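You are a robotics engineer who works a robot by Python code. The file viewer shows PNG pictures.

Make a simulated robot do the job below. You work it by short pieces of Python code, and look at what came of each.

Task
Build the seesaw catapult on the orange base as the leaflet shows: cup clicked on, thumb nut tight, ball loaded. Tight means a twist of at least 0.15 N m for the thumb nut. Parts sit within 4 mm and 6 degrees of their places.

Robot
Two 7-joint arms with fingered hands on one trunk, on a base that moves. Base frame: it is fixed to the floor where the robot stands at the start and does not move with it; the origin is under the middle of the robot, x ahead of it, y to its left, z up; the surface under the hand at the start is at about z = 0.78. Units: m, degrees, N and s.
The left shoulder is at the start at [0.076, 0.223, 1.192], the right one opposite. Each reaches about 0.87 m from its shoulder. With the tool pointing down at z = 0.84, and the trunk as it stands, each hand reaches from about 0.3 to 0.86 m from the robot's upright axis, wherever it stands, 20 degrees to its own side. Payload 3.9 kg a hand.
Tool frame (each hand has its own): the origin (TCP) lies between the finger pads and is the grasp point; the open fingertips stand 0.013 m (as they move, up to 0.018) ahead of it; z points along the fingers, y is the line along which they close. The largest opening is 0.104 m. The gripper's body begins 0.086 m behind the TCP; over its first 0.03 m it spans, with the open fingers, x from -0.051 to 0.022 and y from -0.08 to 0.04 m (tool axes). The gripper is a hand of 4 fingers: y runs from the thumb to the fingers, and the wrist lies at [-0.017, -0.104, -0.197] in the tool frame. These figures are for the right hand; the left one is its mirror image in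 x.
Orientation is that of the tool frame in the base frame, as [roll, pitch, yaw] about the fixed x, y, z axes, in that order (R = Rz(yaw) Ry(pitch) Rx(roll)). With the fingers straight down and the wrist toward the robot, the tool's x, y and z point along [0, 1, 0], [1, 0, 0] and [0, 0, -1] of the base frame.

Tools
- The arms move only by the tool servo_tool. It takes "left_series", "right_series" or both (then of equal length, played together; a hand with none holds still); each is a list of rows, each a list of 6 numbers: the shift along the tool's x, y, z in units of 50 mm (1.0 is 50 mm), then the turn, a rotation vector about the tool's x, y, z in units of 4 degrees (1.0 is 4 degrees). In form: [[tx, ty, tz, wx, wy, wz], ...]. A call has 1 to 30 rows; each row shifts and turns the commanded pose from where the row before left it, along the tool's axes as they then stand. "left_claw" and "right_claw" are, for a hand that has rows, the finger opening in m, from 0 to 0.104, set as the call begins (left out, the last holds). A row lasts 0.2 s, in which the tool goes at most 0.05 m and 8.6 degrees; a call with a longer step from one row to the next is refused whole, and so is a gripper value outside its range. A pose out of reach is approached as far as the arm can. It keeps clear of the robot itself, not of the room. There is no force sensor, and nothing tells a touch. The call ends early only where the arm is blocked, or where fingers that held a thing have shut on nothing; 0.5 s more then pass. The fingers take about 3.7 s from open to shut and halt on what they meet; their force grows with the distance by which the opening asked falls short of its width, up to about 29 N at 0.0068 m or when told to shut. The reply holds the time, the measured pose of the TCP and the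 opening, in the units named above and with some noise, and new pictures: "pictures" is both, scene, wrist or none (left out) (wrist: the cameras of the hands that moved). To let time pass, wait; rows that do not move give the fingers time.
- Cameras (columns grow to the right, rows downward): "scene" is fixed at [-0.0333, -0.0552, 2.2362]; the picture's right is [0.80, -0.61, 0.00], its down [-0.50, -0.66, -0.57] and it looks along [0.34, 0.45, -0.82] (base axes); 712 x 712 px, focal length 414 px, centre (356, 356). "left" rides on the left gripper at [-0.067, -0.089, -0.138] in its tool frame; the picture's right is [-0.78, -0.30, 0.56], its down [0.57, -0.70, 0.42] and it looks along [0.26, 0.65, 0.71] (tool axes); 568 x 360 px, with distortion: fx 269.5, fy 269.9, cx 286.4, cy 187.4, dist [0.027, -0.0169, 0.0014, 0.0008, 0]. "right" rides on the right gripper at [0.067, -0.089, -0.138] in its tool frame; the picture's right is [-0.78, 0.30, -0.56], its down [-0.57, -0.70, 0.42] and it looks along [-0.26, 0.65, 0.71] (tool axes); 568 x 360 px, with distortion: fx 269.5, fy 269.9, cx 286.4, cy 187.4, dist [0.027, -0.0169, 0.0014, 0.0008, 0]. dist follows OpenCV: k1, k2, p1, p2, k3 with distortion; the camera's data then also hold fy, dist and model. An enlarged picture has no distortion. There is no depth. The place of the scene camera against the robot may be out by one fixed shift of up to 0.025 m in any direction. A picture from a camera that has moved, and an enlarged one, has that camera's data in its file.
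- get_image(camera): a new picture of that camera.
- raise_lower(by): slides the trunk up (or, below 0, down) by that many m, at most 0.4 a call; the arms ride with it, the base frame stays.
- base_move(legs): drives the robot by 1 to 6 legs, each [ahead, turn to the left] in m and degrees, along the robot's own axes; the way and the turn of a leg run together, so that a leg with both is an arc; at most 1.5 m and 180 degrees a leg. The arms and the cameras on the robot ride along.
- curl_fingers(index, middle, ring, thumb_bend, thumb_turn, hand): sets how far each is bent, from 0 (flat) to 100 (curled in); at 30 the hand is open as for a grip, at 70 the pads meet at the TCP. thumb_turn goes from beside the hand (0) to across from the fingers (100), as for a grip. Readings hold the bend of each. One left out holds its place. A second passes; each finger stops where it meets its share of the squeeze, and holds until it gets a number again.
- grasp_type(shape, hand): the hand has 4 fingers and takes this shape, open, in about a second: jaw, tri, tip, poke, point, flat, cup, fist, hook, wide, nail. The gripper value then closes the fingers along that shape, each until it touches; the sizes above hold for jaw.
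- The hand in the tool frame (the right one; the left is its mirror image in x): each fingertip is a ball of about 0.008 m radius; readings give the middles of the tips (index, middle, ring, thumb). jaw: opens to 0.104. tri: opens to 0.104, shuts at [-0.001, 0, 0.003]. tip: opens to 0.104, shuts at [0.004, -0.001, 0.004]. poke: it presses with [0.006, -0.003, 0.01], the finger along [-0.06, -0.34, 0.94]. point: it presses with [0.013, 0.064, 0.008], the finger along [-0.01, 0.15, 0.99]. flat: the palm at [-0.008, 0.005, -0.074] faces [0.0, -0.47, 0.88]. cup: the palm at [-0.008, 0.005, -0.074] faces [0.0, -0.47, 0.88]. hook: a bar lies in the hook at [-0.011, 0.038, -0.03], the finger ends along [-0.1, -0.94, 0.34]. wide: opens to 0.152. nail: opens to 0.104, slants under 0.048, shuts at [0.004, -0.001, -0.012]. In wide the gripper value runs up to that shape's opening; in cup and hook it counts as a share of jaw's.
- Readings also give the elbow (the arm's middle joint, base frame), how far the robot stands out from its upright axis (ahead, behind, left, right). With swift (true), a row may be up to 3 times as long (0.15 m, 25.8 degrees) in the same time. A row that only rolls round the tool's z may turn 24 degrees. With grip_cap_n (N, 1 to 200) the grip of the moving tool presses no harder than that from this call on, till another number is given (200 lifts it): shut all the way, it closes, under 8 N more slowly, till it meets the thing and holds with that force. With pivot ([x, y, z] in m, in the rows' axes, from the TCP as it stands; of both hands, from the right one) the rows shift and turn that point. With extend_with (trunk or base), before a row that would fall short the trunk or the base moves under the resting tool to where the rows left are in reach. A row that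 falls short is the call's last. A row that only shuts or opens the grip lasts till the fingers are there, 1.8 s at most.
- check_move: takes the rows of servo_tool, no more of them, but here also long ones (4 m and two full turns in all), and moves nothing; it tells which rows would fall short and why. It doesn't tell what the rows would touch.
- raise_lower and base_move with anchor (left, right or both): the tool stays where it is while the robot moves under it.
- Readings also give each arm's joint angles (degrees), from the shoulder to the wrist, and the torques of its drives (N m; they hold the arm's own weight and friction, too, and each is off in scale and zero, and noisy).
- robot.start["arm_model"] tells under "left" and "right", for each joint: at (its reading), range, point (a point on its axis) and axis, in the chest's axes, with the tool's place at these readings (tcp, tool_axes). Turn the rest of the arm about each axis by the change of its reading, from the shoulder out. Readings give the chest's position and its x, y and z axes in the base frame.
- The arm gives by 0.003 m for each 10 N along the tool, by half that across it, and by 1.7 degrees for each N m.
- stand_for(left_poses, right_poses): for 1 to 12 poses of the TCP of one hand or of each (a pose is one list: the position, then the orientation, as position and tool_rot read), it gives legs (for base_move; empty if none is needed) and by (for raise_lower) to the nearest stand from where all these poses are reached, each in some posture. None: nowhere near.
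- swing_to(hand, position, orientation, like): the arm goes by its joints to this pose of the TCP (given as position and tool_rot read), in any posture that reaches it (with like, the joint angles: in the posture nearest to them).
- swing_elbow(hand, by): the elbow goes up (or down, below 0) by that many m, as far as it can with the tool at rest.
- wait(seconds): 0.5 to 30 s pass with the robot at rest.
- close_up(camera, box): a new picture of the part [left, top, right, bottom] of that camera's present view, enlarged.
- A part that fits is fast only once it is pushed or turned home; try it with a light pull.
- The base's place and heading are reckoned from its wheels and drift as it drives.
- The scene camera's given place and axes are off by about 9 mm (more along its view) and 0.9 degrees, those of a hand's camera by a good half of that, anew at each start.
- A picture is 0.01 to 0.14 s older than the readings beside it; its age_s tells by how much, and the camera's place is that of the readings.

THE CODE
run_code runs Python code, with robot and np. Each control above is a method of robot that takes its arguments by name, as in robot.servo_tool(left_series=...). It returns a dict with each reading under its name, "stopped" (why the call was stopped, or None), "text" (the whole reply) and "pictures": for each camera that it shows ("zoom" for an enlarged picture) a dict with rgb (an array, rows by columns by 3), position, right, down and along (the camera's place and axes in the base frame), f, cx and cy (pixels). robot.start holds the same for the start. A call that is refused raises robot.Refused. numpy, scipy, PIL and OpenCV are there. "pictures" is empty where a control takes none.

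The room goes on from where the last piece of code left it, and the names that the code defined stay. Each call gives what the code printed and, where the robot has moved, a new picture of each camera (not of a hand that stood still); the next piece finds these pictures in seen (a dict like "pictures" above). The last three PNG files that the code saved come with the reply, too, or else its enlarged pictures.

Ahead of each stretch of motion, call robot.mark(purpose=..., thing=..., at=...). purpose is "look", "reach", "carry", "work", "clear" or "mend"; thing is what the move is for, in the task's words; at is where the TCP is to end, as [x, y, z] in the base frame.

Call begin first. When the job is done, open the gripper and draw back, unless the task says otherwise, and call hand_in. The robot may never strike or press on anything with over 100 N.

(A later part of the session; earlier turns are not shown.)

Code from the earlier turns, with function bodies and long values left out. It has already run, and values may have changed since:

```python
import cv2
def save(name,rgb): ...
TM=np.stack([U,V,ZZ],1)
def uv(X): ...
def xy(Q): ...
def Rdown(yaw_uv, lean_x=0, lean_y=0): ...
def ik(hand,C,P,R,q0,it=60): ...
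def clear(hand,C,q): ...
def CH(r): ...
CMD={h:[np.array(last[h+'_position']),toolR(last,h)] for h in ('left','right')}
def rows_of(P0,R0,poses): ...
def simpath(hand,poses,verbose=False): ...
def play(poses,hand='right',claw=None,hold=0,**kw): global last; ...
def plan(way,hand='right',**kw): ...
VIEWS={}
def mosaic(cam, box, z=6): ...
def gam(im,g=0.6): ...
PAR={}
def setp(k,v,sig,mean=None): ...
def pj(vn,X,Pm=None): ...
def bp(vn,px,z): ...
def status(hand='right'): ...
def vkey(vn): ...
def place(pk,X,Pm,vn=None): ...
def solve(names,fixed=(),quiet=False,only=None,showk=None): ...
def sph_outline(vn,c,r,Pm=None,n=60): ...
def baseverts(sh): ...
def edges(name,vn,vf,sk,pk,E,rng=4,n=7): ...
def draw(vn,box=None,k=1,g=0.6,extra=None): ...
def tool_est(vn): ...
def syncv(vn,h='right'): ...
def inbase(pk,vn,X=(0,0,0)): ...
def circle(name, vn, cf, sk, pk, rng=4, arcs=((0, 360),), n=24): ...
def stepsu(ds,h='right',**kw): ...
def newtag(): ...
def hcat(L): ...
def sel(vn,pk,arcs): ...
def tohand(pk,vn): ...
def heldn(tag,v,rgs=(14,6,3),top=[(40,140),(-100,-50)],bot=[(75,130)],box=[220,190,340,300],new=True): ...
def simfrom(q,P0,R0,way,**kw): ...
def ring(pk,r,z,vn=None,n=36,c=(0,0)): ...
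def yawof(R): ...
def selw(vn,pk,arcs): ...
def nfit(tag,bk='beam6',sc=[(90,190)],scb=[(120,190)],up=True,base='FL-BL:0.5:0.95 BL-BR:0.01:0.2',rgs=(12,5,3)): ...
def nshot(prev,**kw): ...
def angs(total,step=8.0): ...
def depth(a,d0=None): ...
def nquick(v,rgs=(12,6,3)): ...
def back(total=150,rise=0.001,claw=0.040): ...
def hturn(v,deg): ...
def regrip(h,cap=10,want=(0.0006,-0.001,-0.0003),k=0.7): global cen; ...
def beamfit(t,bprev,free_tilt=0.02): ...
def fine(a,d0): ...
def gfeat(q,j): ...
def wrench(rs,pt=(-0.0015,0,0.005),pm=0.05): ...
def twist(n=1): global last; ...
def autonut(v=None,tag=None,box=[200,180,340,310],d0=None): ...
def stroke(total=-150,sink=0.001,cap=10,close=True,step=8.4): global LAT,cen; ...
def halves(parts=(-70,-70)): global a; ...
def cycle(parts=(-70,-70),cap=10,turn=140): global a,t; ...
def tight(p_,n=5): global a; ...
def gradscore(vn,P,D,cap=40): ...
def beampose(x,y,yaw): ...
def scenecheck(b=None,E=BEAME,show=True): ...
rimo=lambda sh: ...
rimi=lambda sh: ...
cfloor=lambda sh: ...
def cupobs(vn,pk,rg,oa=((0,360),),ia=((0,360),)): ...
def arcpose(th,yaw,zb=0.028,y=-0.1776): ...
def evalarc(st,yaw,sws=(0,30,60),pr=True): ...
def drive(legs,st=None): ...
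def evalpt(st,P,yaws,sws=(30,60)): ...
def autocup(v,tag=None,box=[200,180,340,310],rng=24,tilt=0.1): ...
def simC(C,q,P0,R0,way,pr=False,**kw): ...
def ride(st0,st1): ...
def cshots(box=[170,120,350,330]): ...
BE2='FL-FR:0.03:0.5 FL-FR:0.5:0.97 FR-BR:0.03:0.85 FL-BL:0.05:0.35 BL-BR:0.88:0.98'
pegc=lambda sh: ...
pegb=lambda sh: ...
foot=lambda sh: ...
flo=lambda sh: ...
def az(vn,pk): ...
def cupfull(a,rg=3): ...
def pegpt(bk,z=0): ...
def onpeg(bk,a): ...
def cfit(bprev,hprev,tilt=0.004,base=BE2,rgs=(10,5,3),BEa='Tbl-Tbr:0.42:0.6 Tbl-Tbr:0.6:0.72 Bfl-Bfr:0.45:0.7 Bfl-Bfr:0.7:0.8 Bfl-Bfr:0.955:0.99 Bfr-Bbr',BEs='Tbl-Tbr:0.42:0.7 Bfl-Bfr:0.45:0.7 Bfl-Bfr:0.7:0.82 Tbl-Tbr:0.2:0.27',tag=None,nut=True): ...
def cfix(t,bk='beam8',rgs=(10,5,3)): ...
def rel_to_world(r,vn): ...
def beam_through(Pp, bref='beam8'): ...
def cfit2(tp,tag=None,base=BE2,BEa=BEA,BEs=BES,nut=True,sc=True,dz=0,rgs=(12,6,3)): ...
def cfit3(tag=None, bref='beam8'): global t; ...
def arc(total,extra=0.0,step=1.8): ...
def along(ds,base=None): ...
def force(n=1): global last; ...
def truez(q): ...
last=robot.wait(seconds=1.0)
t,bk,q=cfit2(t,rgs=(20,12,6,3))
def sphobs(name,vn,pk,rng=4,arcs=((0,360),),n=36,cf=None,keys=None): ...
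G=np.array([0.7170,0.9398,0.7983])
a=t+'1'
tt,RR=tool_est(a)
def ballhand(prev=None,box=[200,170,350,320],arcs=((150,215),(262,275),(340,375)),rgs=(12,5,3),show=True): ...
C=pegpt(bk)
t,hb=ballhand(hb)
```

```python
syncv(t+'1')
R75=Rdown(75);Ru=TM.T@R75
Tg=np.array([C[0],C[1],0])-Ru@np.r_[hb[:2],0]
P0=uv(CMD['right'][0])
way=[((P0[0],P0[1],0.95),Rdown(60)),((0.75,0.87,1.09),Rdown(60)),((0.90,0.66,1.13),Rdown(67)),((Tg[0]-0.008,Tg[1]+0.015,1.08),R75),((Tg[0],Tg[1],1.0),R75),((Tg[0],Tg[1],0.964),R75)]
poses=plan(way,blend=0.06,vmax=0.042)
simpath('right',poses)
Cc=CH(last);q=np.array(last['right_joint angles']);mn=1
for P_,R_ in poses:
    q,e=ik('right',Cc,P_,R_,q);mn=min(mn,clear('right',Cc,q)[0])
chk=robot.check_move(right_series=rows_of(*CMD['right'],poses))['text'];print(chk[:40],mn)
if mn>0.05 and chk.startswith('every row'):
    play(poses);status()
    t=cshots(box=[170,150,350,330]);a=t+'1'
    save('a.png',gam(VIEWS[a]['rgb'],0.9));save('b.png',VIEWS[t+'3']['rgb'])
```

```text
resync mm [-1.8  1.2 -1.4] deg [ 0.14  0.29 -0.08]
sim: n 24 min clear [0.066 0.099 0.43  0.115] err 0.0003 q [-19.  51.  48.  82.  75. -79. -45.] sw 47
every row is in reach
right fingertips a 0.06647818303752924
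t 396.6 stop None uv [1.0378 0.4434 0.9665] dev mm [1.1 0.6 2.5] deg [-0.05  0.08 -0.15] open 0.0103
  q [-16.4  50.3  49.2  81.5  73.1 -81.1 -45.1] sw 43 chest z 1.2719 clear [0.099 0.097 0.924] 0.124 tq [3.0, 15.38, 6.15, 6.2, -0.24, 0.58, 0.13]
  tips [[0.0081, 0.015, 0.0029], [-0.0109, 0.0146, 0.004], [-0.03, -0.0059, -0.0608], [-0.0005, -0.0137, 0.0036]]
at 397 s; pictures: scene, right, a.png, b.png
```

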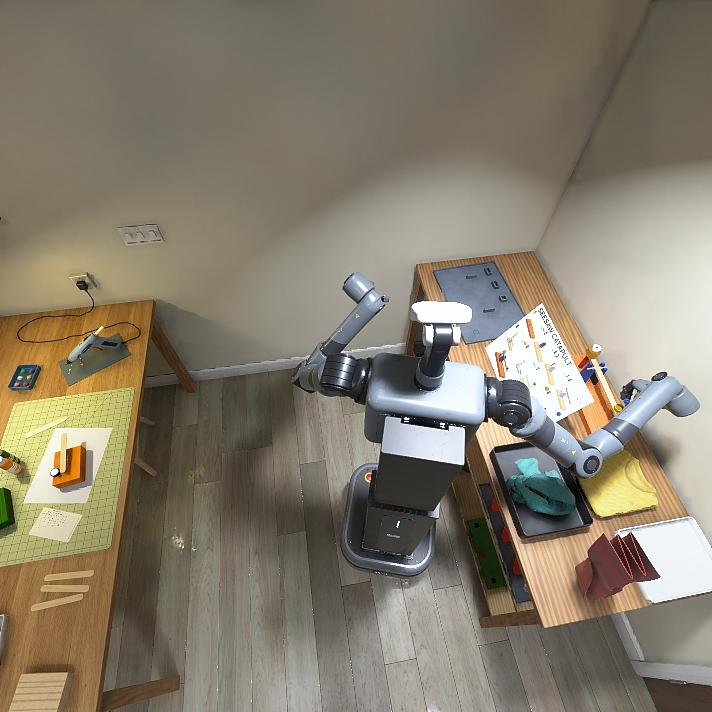

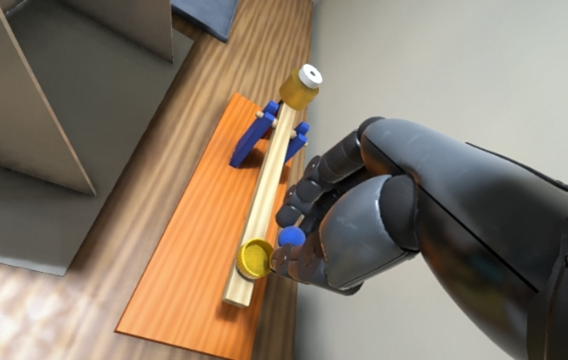

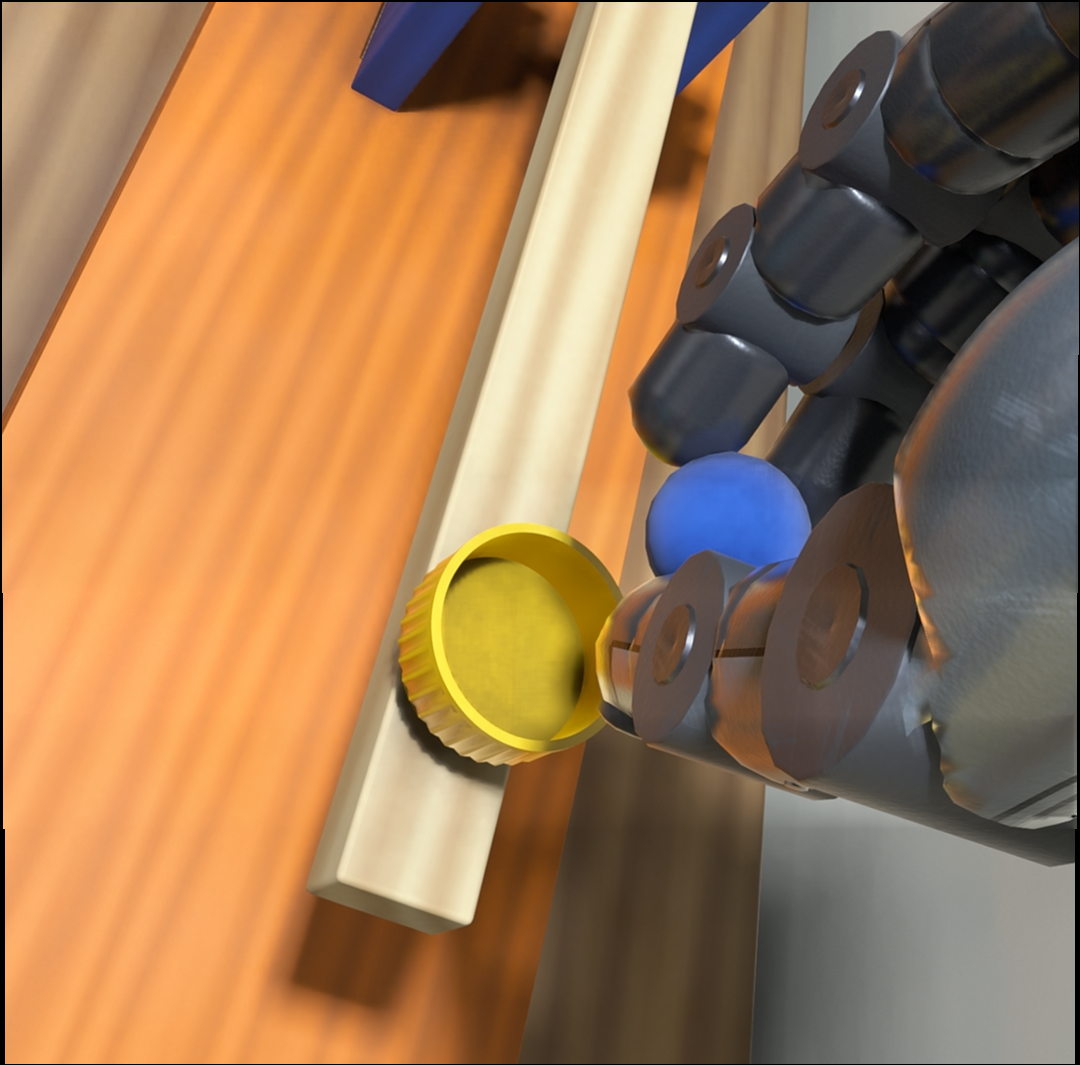

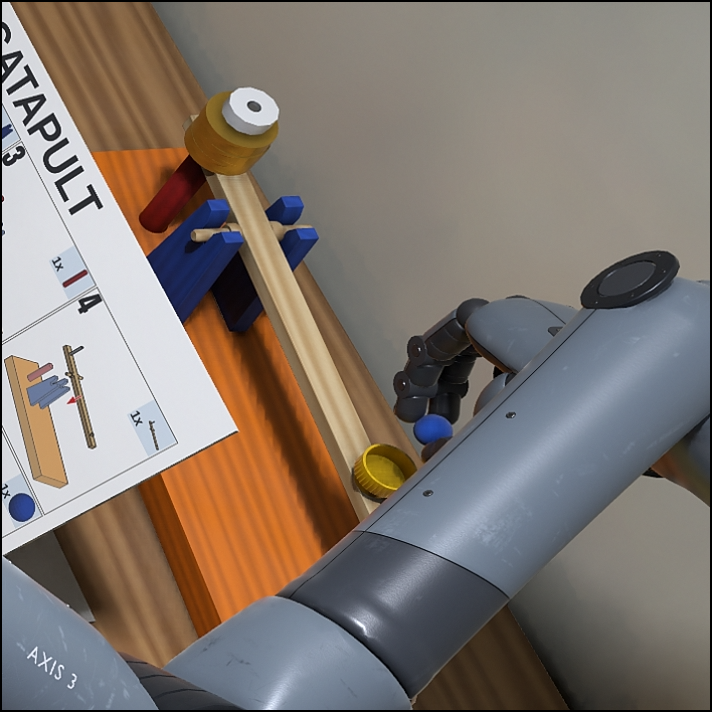

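```python
cupW=place('h_n94_1',[0,0,0],PAR,'n94_1')[0];print('cup rim earlier',cupW)
def ballcup(t,hb,arcs=((150,215),(262,290),(330,350)),carcs=((40,270),),rgs=(14,6,3)):
    a,b,c=t+'1',t+'3',t+'2';vk=vkey(a)
    for rg in (7,3): edges('be_'+c,c,baseverts,'s_base','base',BE2,rg);solve(['be_'+c],only=[vk],quiet=True)
    tt,RR=tool_est(a);bb='b_'+t;ck='cw_'+t
    setp(bb,tt+RR@hb,[.004,.004,.004]);setp(ck,np.r_[cupW,0,0,0],[.004,.004,.001,1e-4,1e-4,1e-4])
    for rg in rgs:
        sphobs('ball_'+a,a,bb,rg,arcs=arcs,n=60);solve(['ball_'+a],only=[bb],quiet=rg>3)
    for rg in (6,4,3):
        circle('cw_'+a,a,lambda sh:((0,0,0),0.01355),'s_c',ck,rg,arcs=carcs,n=48);solve(['cw_'+a],only=[ck],quiet=rg>3)
    h=RR.T@(PAR[bb]-tt);d=PAR[bb]-PAR[ck][:3];print('tool',tt,'ball in tool',np.round(1000*h,1),'ball - rim centre',np.round(1000*d,1))
    save('a.png',draw(a,[330,330,900,850],1.8,g=0.9));save('b.png',draw(b,[320,360,500,540],5,g=0.9,extra=np.vstack([sph_outline(b,PAR[bb],0.0094,n=24),ring(ck,0.0145,0,n=24)])))
    return h,d
hb,d=ballcup(t,hb)
```

```text
cup rim earlier [1.0381 0.4433 0.9199]
  b_n101_ [1.0402 0.4436 0.9616] +- [0.5 0.5 0.9]
  med res {'ball_n101_1': 0.33}
  cw_n101_ [ 1.0382  0.4426  0.9199 -0.      0.     -0.    ] +- [0.2 0.2 0.6 0.1 0.1 0.1]
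  med res {'cw_n101_1': 0.14}
tool [1.0376 0.4425 0.9667] ball in tool [-2.3  1.6  5.1] ball - rim centre [ 2.   1.  41.7]
at 397 s; pictures: a.png, b.png
```

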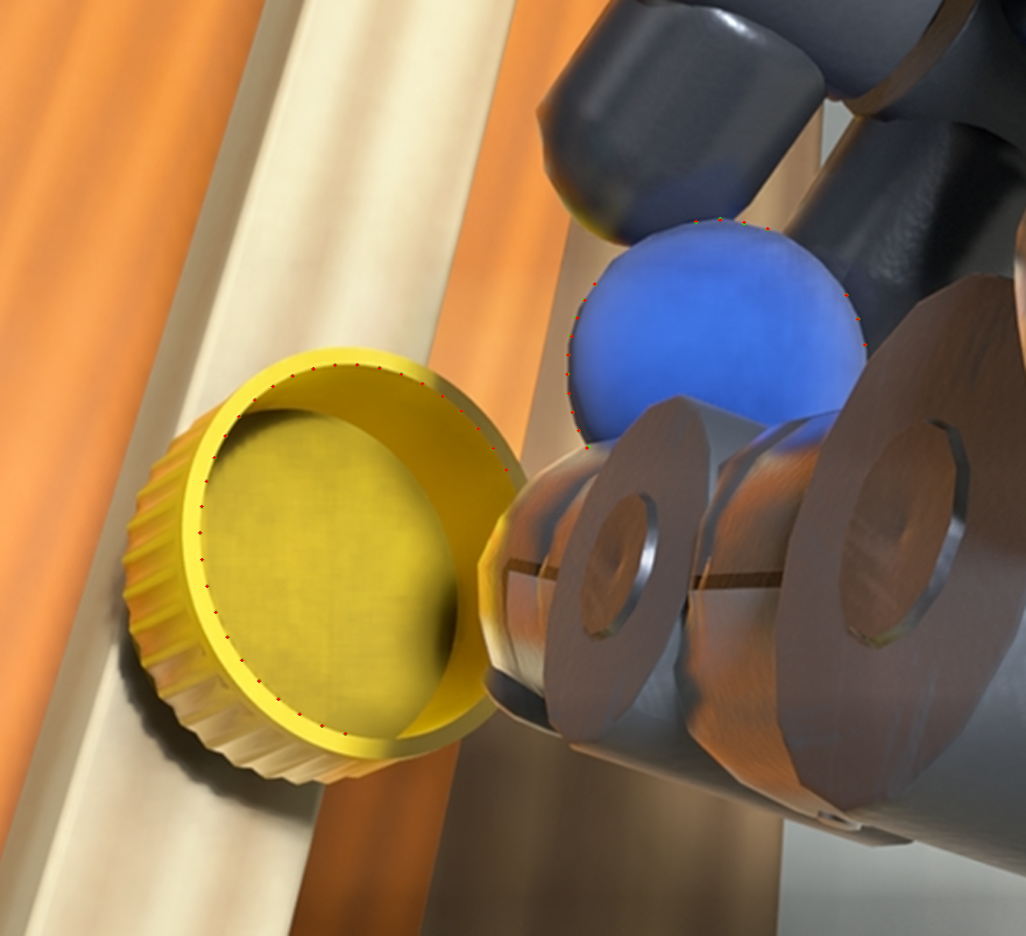

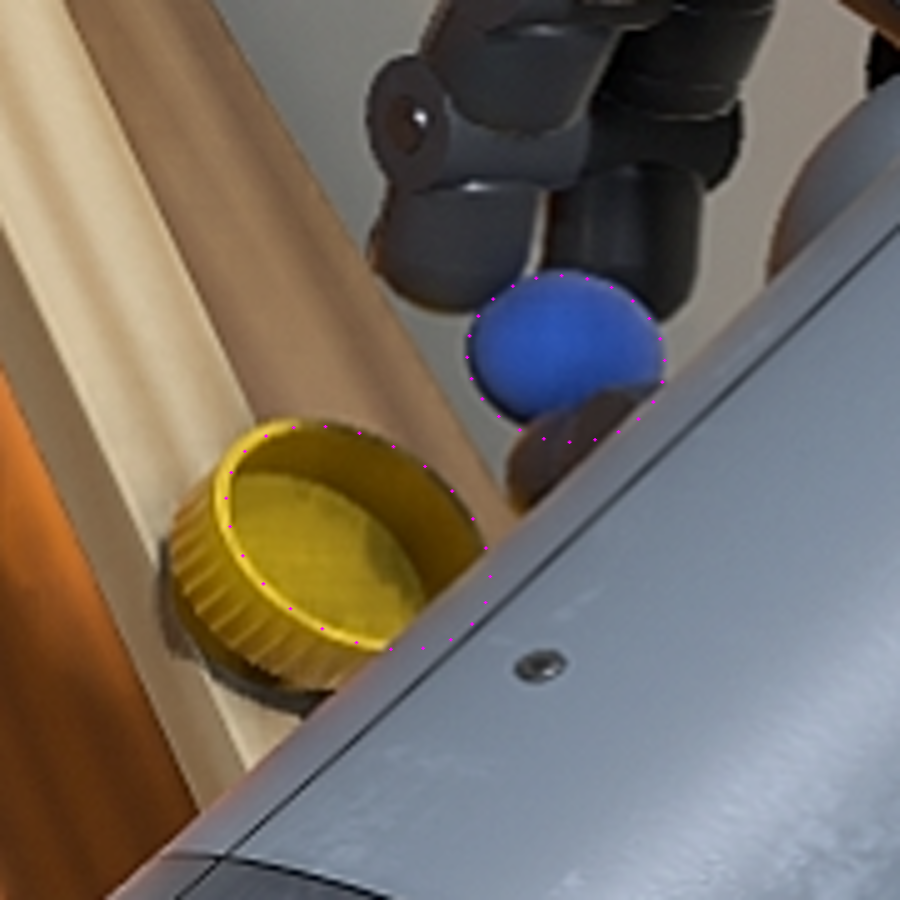

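```python
stepsu([(-1.2,-0.6,-12),(-1.8,-1,-23),(-1.8,-1,-28.5),(-1.8,-1,-30.5)])
status()
t=cshots(box=[170,150,350,330]);a=t+'1'
hb,d=ballcup(t,hb,carcs=((100,215),))
```

```text
t 397.8 stop None uv [1.0392 0.4421 0.936 ] dev mm [4.3 0.2 2.5] deg [-0.01 -0.02 -0.03] open 0.013
  q [-15.7  48.6  47.3  79.   72.2 -78.4 -47.7] sw 43 chest z 1.2719 clear [0.084 0.097 0.925] 0.107 tq [4.04, 16.07, 5.58, 6.43, -0.15, 0.51, 0.15]
  tips [[0.0078, 0.0146, 0.0039], [-0.0109, 0.0146, 0.004], [-0.03, -0.0059, -0.0608], [0.0011, -0.014, 0.0033]]
  b_n102_ [1.0397 0.4426 0.9318] +- [0.6 0.6 1. ]
  med res {'ball_n102_1': 0.2}
  cw_n102_ [ 1.0382  0.4425  0.9199 -0.      0.     -0.    ] +- [0.5 0.5 0.9 0.1 0.1 0.1]
  med res {'cw_n102_1': 0.06}
tool [1.0378 0.4417 0.9361] ball in tool [-1.6  1.3  4.2] ball - rim centre [ 1.5  0.1 11.9]
at 398 s; pictures: scene, right, a.png, b.png
```

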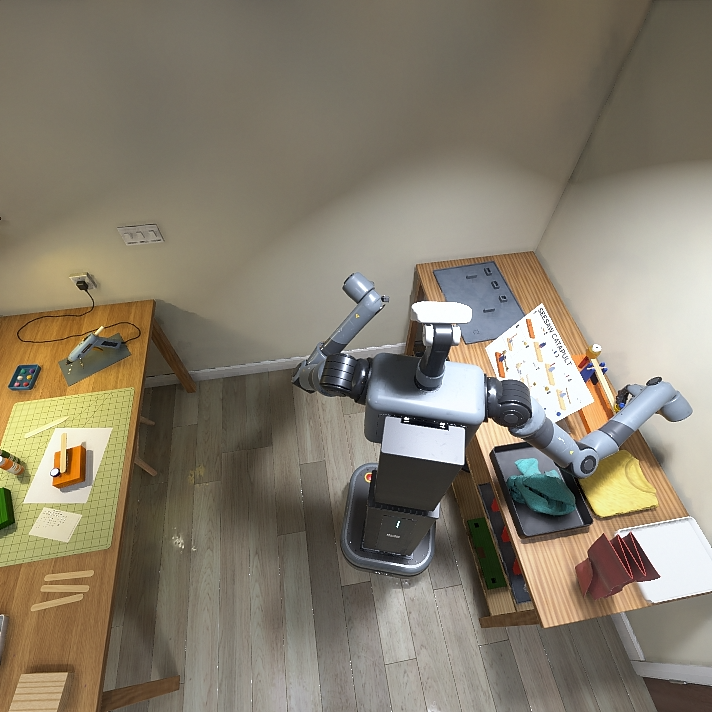

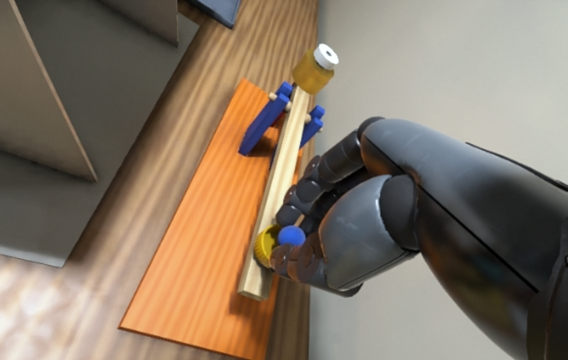

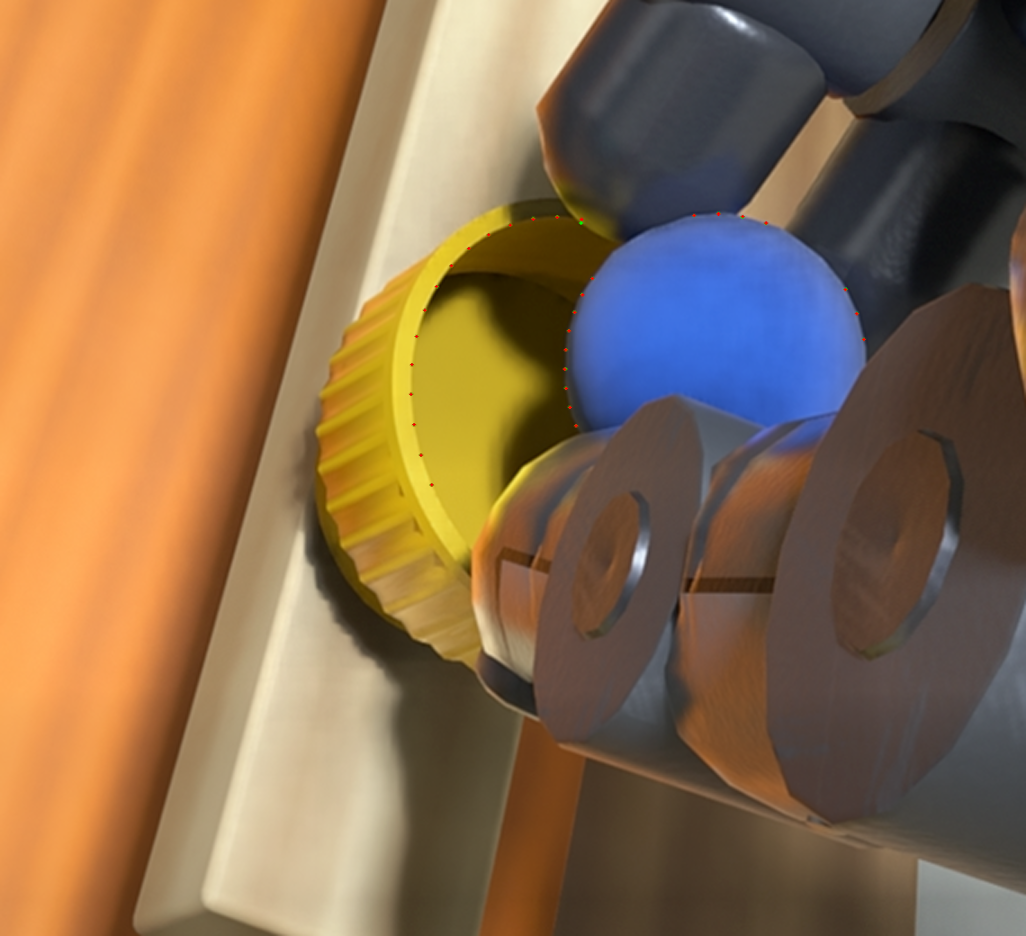

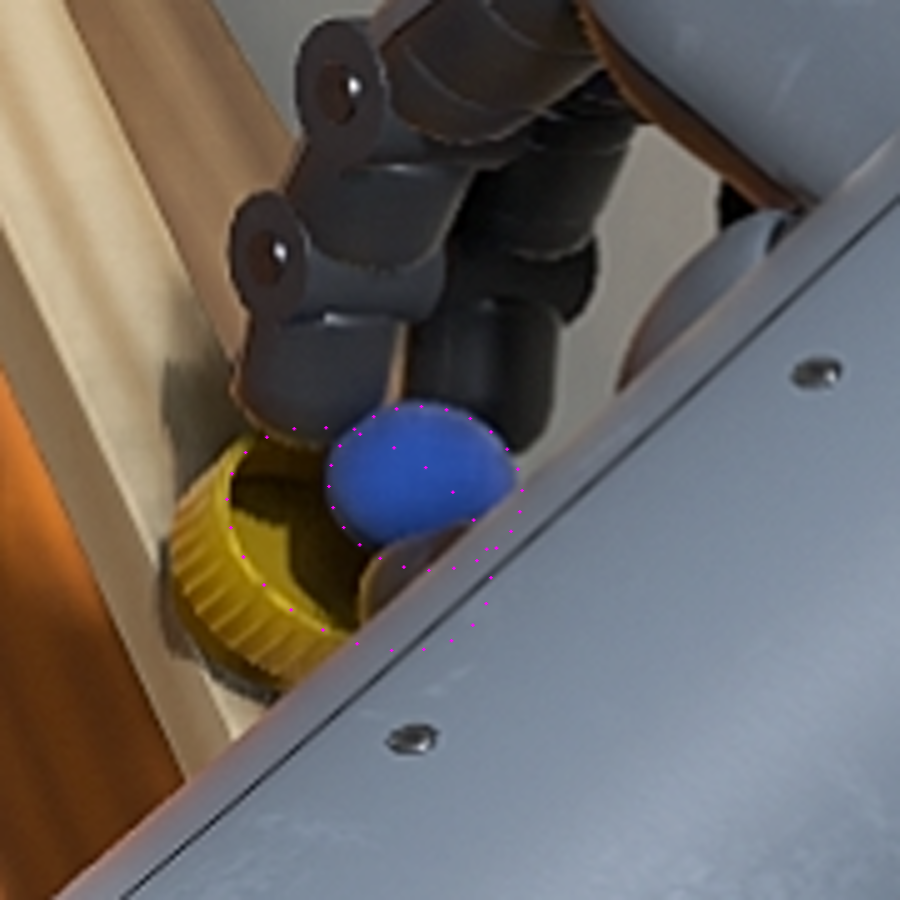

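```python
stepsu([(-1.5,0,-1.5)])
status()
robot.mark(purpose='clear',thing='ball',at=list(map(float,xy(np.array([1.02,0.40,1.08])))))
play([],claw=0.022,hold=2)
status()
t=cshots(box=[170,150,350,330]);a=t+'1'
save('a.png',draw(a,[330,330,900,850],1.8,g=0.9));save('b.png',draw(t+'3',[320,360,500,540],5,g=0.9))
```

```text
t 398.3 stop None uv [1.0362 0.443  0.9343] dev mm [2.8 1.1 2.3] deg [ 0.01 -0.03 -0.16] open 0.013
  q [-15.9  48.2  47.2  79.7  72.  -78.2 -47.5] sw 43 chest z 1.2719 clear [0.081 0.099 0.924] 0.105 tq [3.0, 15.28, 6.27, 6.74, -0.12, 0.44, 0.19]
  tips [[0.0078, 0.0146, 0.0039], [-0.0109, 0.0146, 0.004], [-0.03, -0.0059, -0.0608], [0.0011, -0.014, 0.0033]]
t 399.7 stop None uv [1.0363 0.4428 0.9345] dev mm [2.9 1.  2.5] deg [ 0.   -0.02 -0.15] open 0.0216
  q [-15.9  48.2  47.3  79.7  72.  -78.3 -47.5] sw 43 chest z 1.2719 clear [0.082 0.099 0.924] 0.106 tq [3.26, 15.94, 5.6, 6.56, -0.2, 0.46, 0.15]
  tips [[0.0073, 0.0191, 0.0046], [-0.0105, 0.0188, 0.0039], [-0.0299, -0.0067, -0.0548], [0.0003, -0.0197, 0.0022]]
at 400 s; pictures: scene, right, a.png, b.png
```

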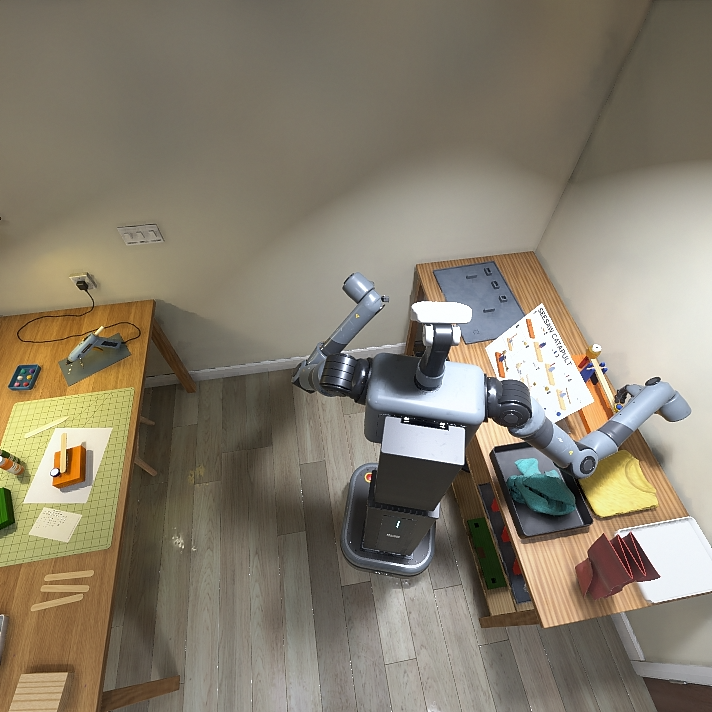

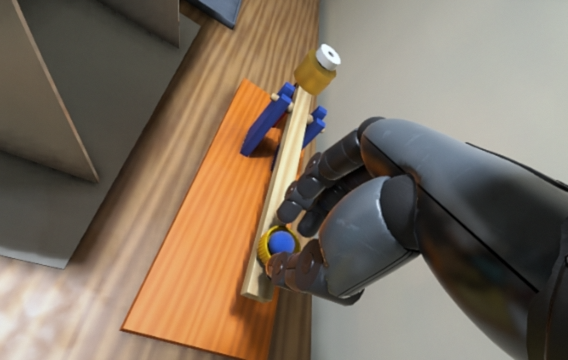

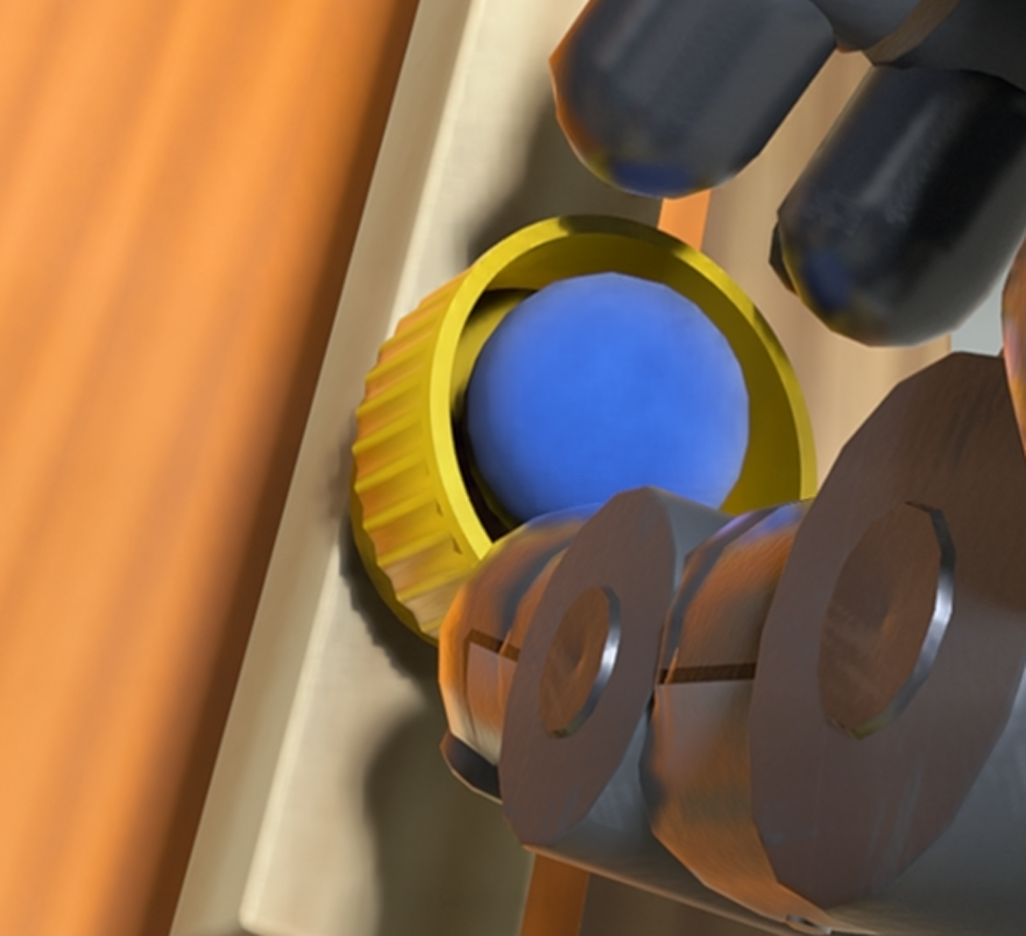

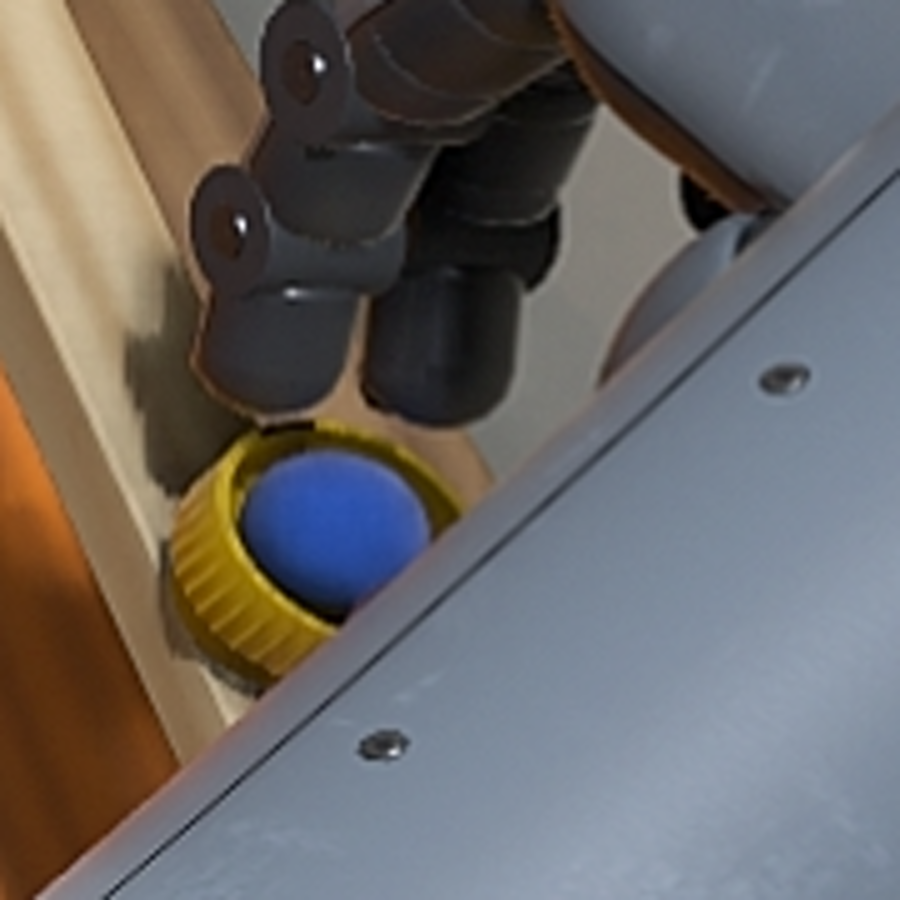

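```python
P0=uv(CMD['right'][0])
poses=plan([((P0[0],P0[1],0.99),Rdown(75)),((1.02,0.40,1.08),Rdown(75))],blend=0.03,endv=0.012)
simpath('right',poses)
chk=robot.check_move(right_series=rows_of(*CMD['right'],poses))['text'];print(chk[:22])
if chk.startswith('every row'):
    play(poses,claw=0.075);status()
    t=cshots(box=[150,120,330,345]);a=t+'1'
    save('a.png',gam(VIEWS[a]['rgb'],0.9));save('b.png',VIEWS[t+'3']['rgb'])
```

```text
sim: n 6 min clear [0.086 0.102 0.926 0.113] err 0.0002 q [-23.  55.  63.  90.  79. -94. -39.] sw 41
every row is in reach

t 401.3 stop None uv [1.0233 0.4006 1.0832] dev mm [3.3 0.6 3.2] deg [-0.04  0.02 -0.02] open 0.0765
  q [-22.9  55.7  63.1  88.9  79.3 -93.5 -38.9] sw 42 chest z 1.2724 clear [0.143 0.112 0.967] 0.208 tq [2.16, 15.87, 5.76, 5.45, -0.09, 0.46, 0.11]
  tips [[0.0108, 0.0453, 0.0053], [-0.0104, 0.0451, 0.0045], [-0.0303, -0.0069, -0.0546], [0.0002, -0.0465, 0.0033]]
at 401 s; pictures: scene, right, a.png, b.png
```

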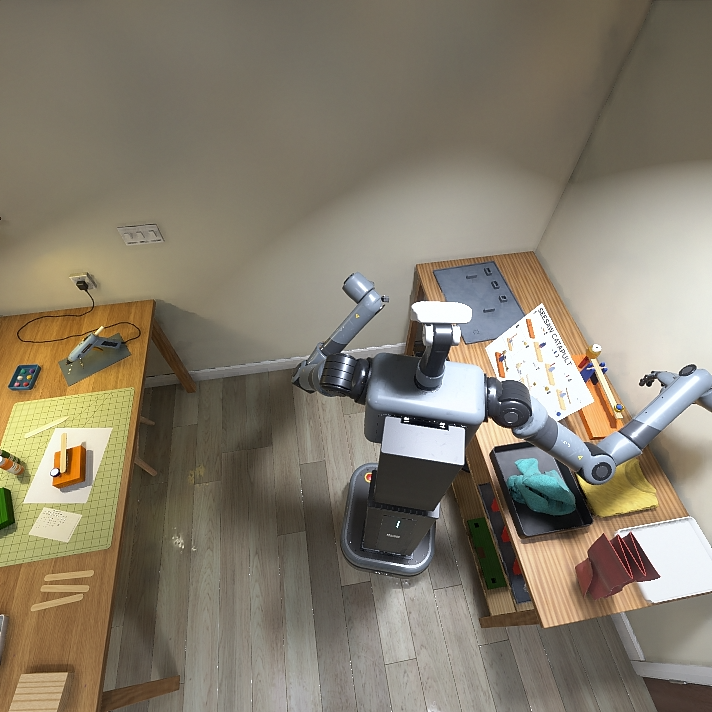

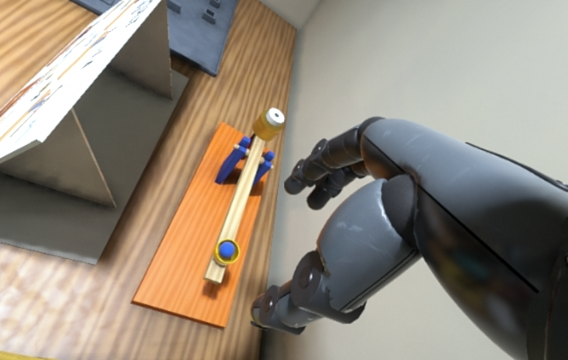

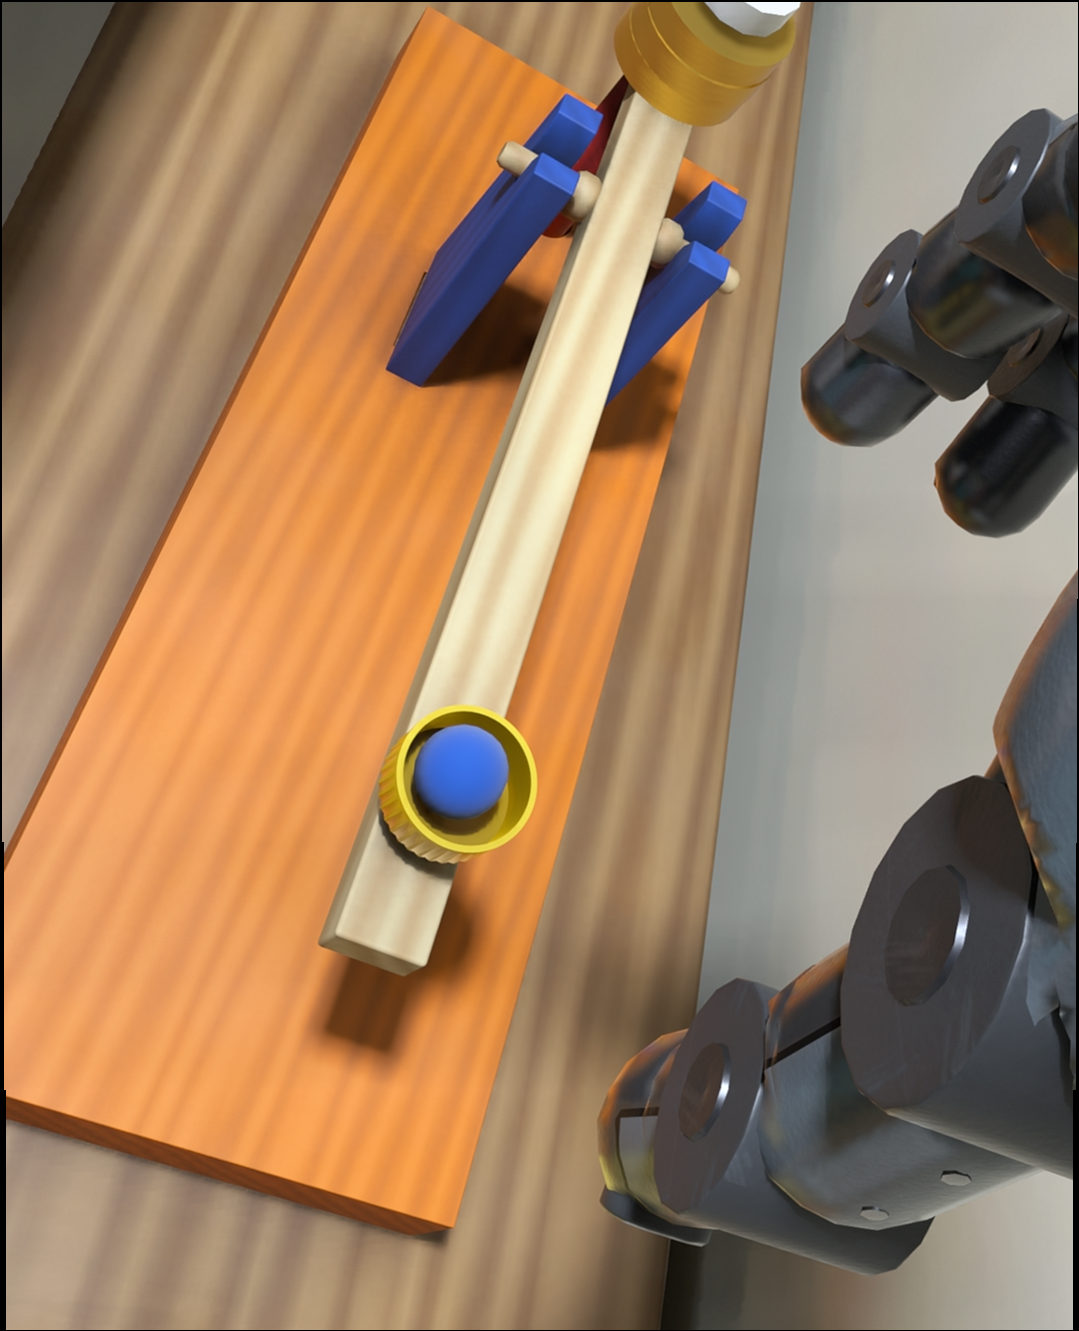

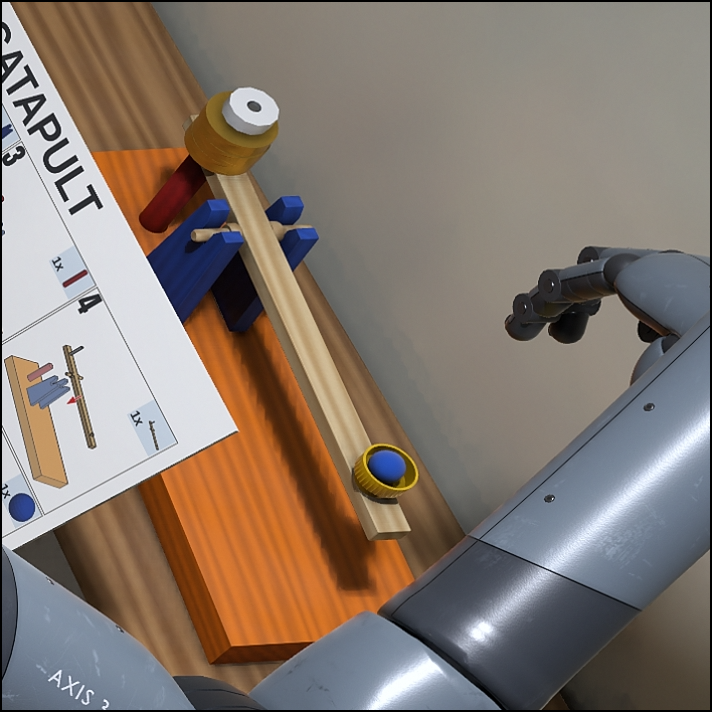

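```python
def finalball():
    t=newtag();a=t+'1';VIEWS[a]=mosaic('right',[180,220,274,280]);vkey(a);bb='b_'+t;ck='cw_'+t
    setp(ck,np.r_[cupW,0,0,0],[.006,.006,.0005,1e-4,1e-4,1e-4])
    im=VIEWS[a]['rgb'].astype(float)
    m=(im[...,2]>1.35*im[...,0])&(im[...,2]>90);ys,xs=np.nonzero(m);bpx=(xs.mean(),ys.mean())
    m2=((im[...,2]<0.45*im[...,0])&(im[...,1]>0.8*im[...,0])&(im[...,0]>170));ys,xs=np.nonzero(m2)
    q=pj(a,ring(ck,0.015,0));sh=np.array([xs.max()-q[:,0].max(),ys.min()-q[:,1].min()])
    PAR[ck][:3]=bp(a,pj(a,cupW)[0]+sh,cupW[2])
    for rg in (3,2.5,2): circle('cw_'+a,a,lambda sh:((0,0,0),0.01355),'s_c',ck,rg,n=48);solve(['cw_'+a],only=[ck],quiet=True)
    setp(bb,bp(a,bpx,PAR[ck][2]-0.0016),[.006,.006,.0003])
    for rg in (4,2): sphobs('ball_'+a,a,bb,rg,n=48);solve(['ball_'+a],only=[bb],quiet=True)
    print('t',last['time'],'ball - rim centre mm',np.round(1000*(PAR[bb]-PAR[ck][:3]),2));return draw(a,[180,80,390,290],3,g=0.9)
i1=finalball()
last=robot.wait(seconds=4)
i2=finalball()
save('a.png',hcat([i1,i2]))
bkS=scenecheck()
VIEWS['fin']=mosaic('right',[205,100,300,190]);save('b.png',cv2.resize(gam(VIEWS['fin']['rgb'],0.8),None,fx=1.8,fy=1.8,interpolation=cv2.INTER_CUBIC))
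print('nominal-ish beam',inbase('beam8',None),'upN',inbase('upN',None),'upF',inbase('upF',None))
```

```text
t 401.3 ball - rim centre mm [-1.1   1.32 -1.7 ]
t 405.3 ball - rim centre mm [-1.11  1.33 -1.7 ]
beam in base (array([ 0.87, -1.91, 84.5 ]), array([-0.2 ,  0.18, -0.45])) stud [  1.5   60.06 132.78] peg [  -0.47 -179.46   97.51] base moved [-0.5  0.4] 0.12
nominal-ish beam (array([-0.03, -0.71, 84.7 ]), array([-0.06,  0.35, -0.01])) upN (array([-23.8 ,   0.21,   0.13]), array([ 0.03, -0.02,  0.39])) upF (array([23.94,  0.49,  0.11]), array([ 0.18, -0.11, -0.51]))
at 405 s; pictures: scene, a.png, c.png, b.png
```

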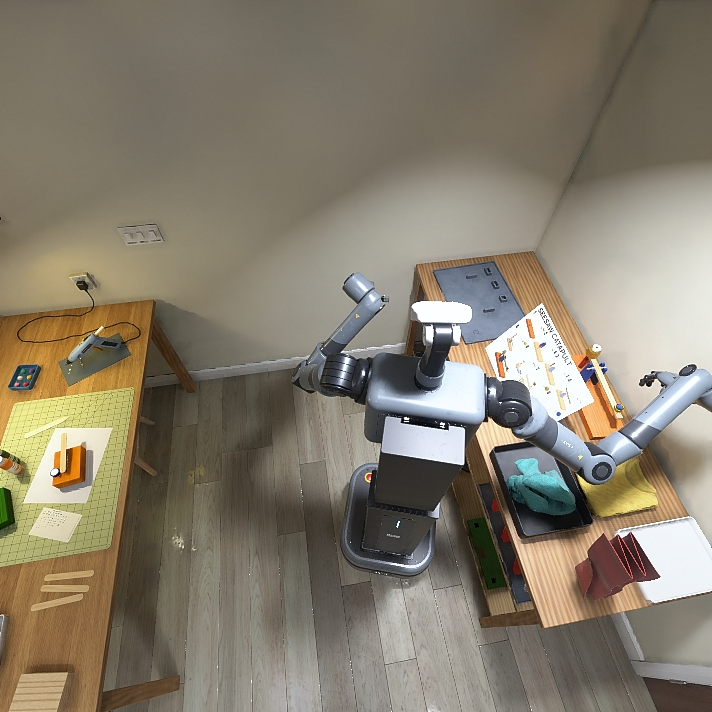

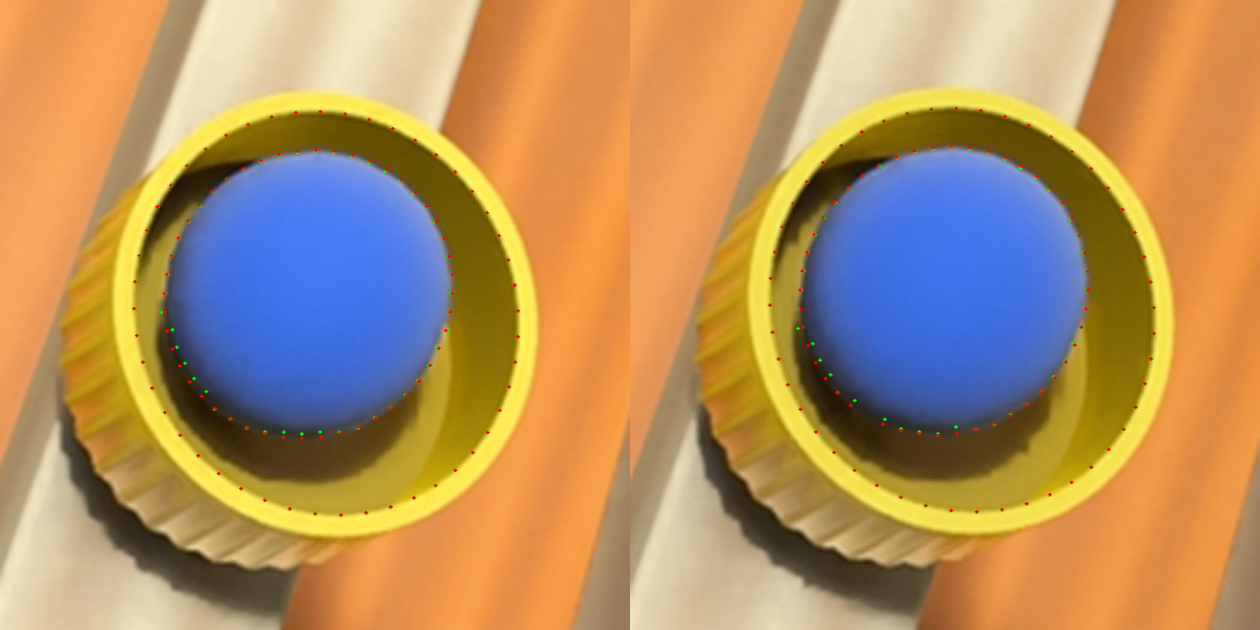

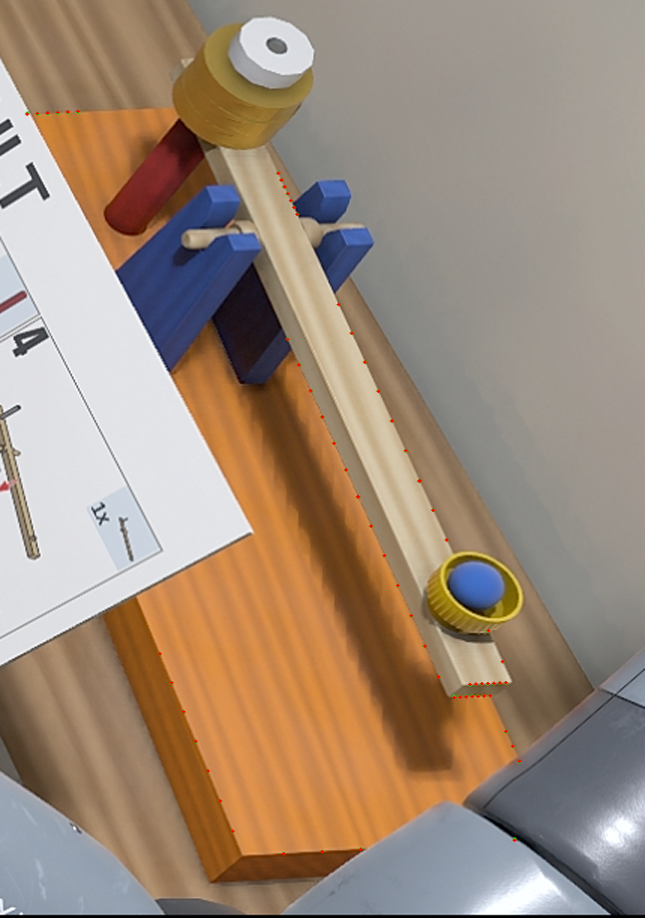

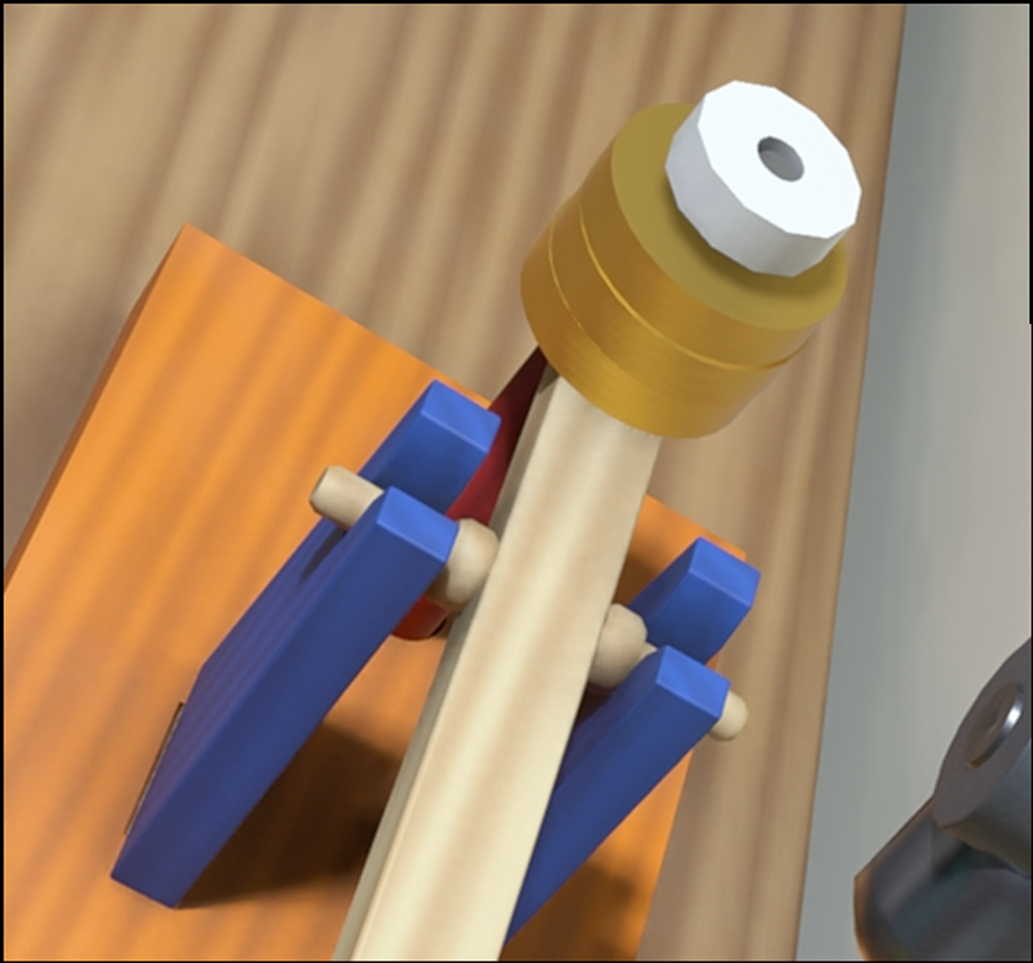

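Request:
hand_in()

```text
Handed in.
```

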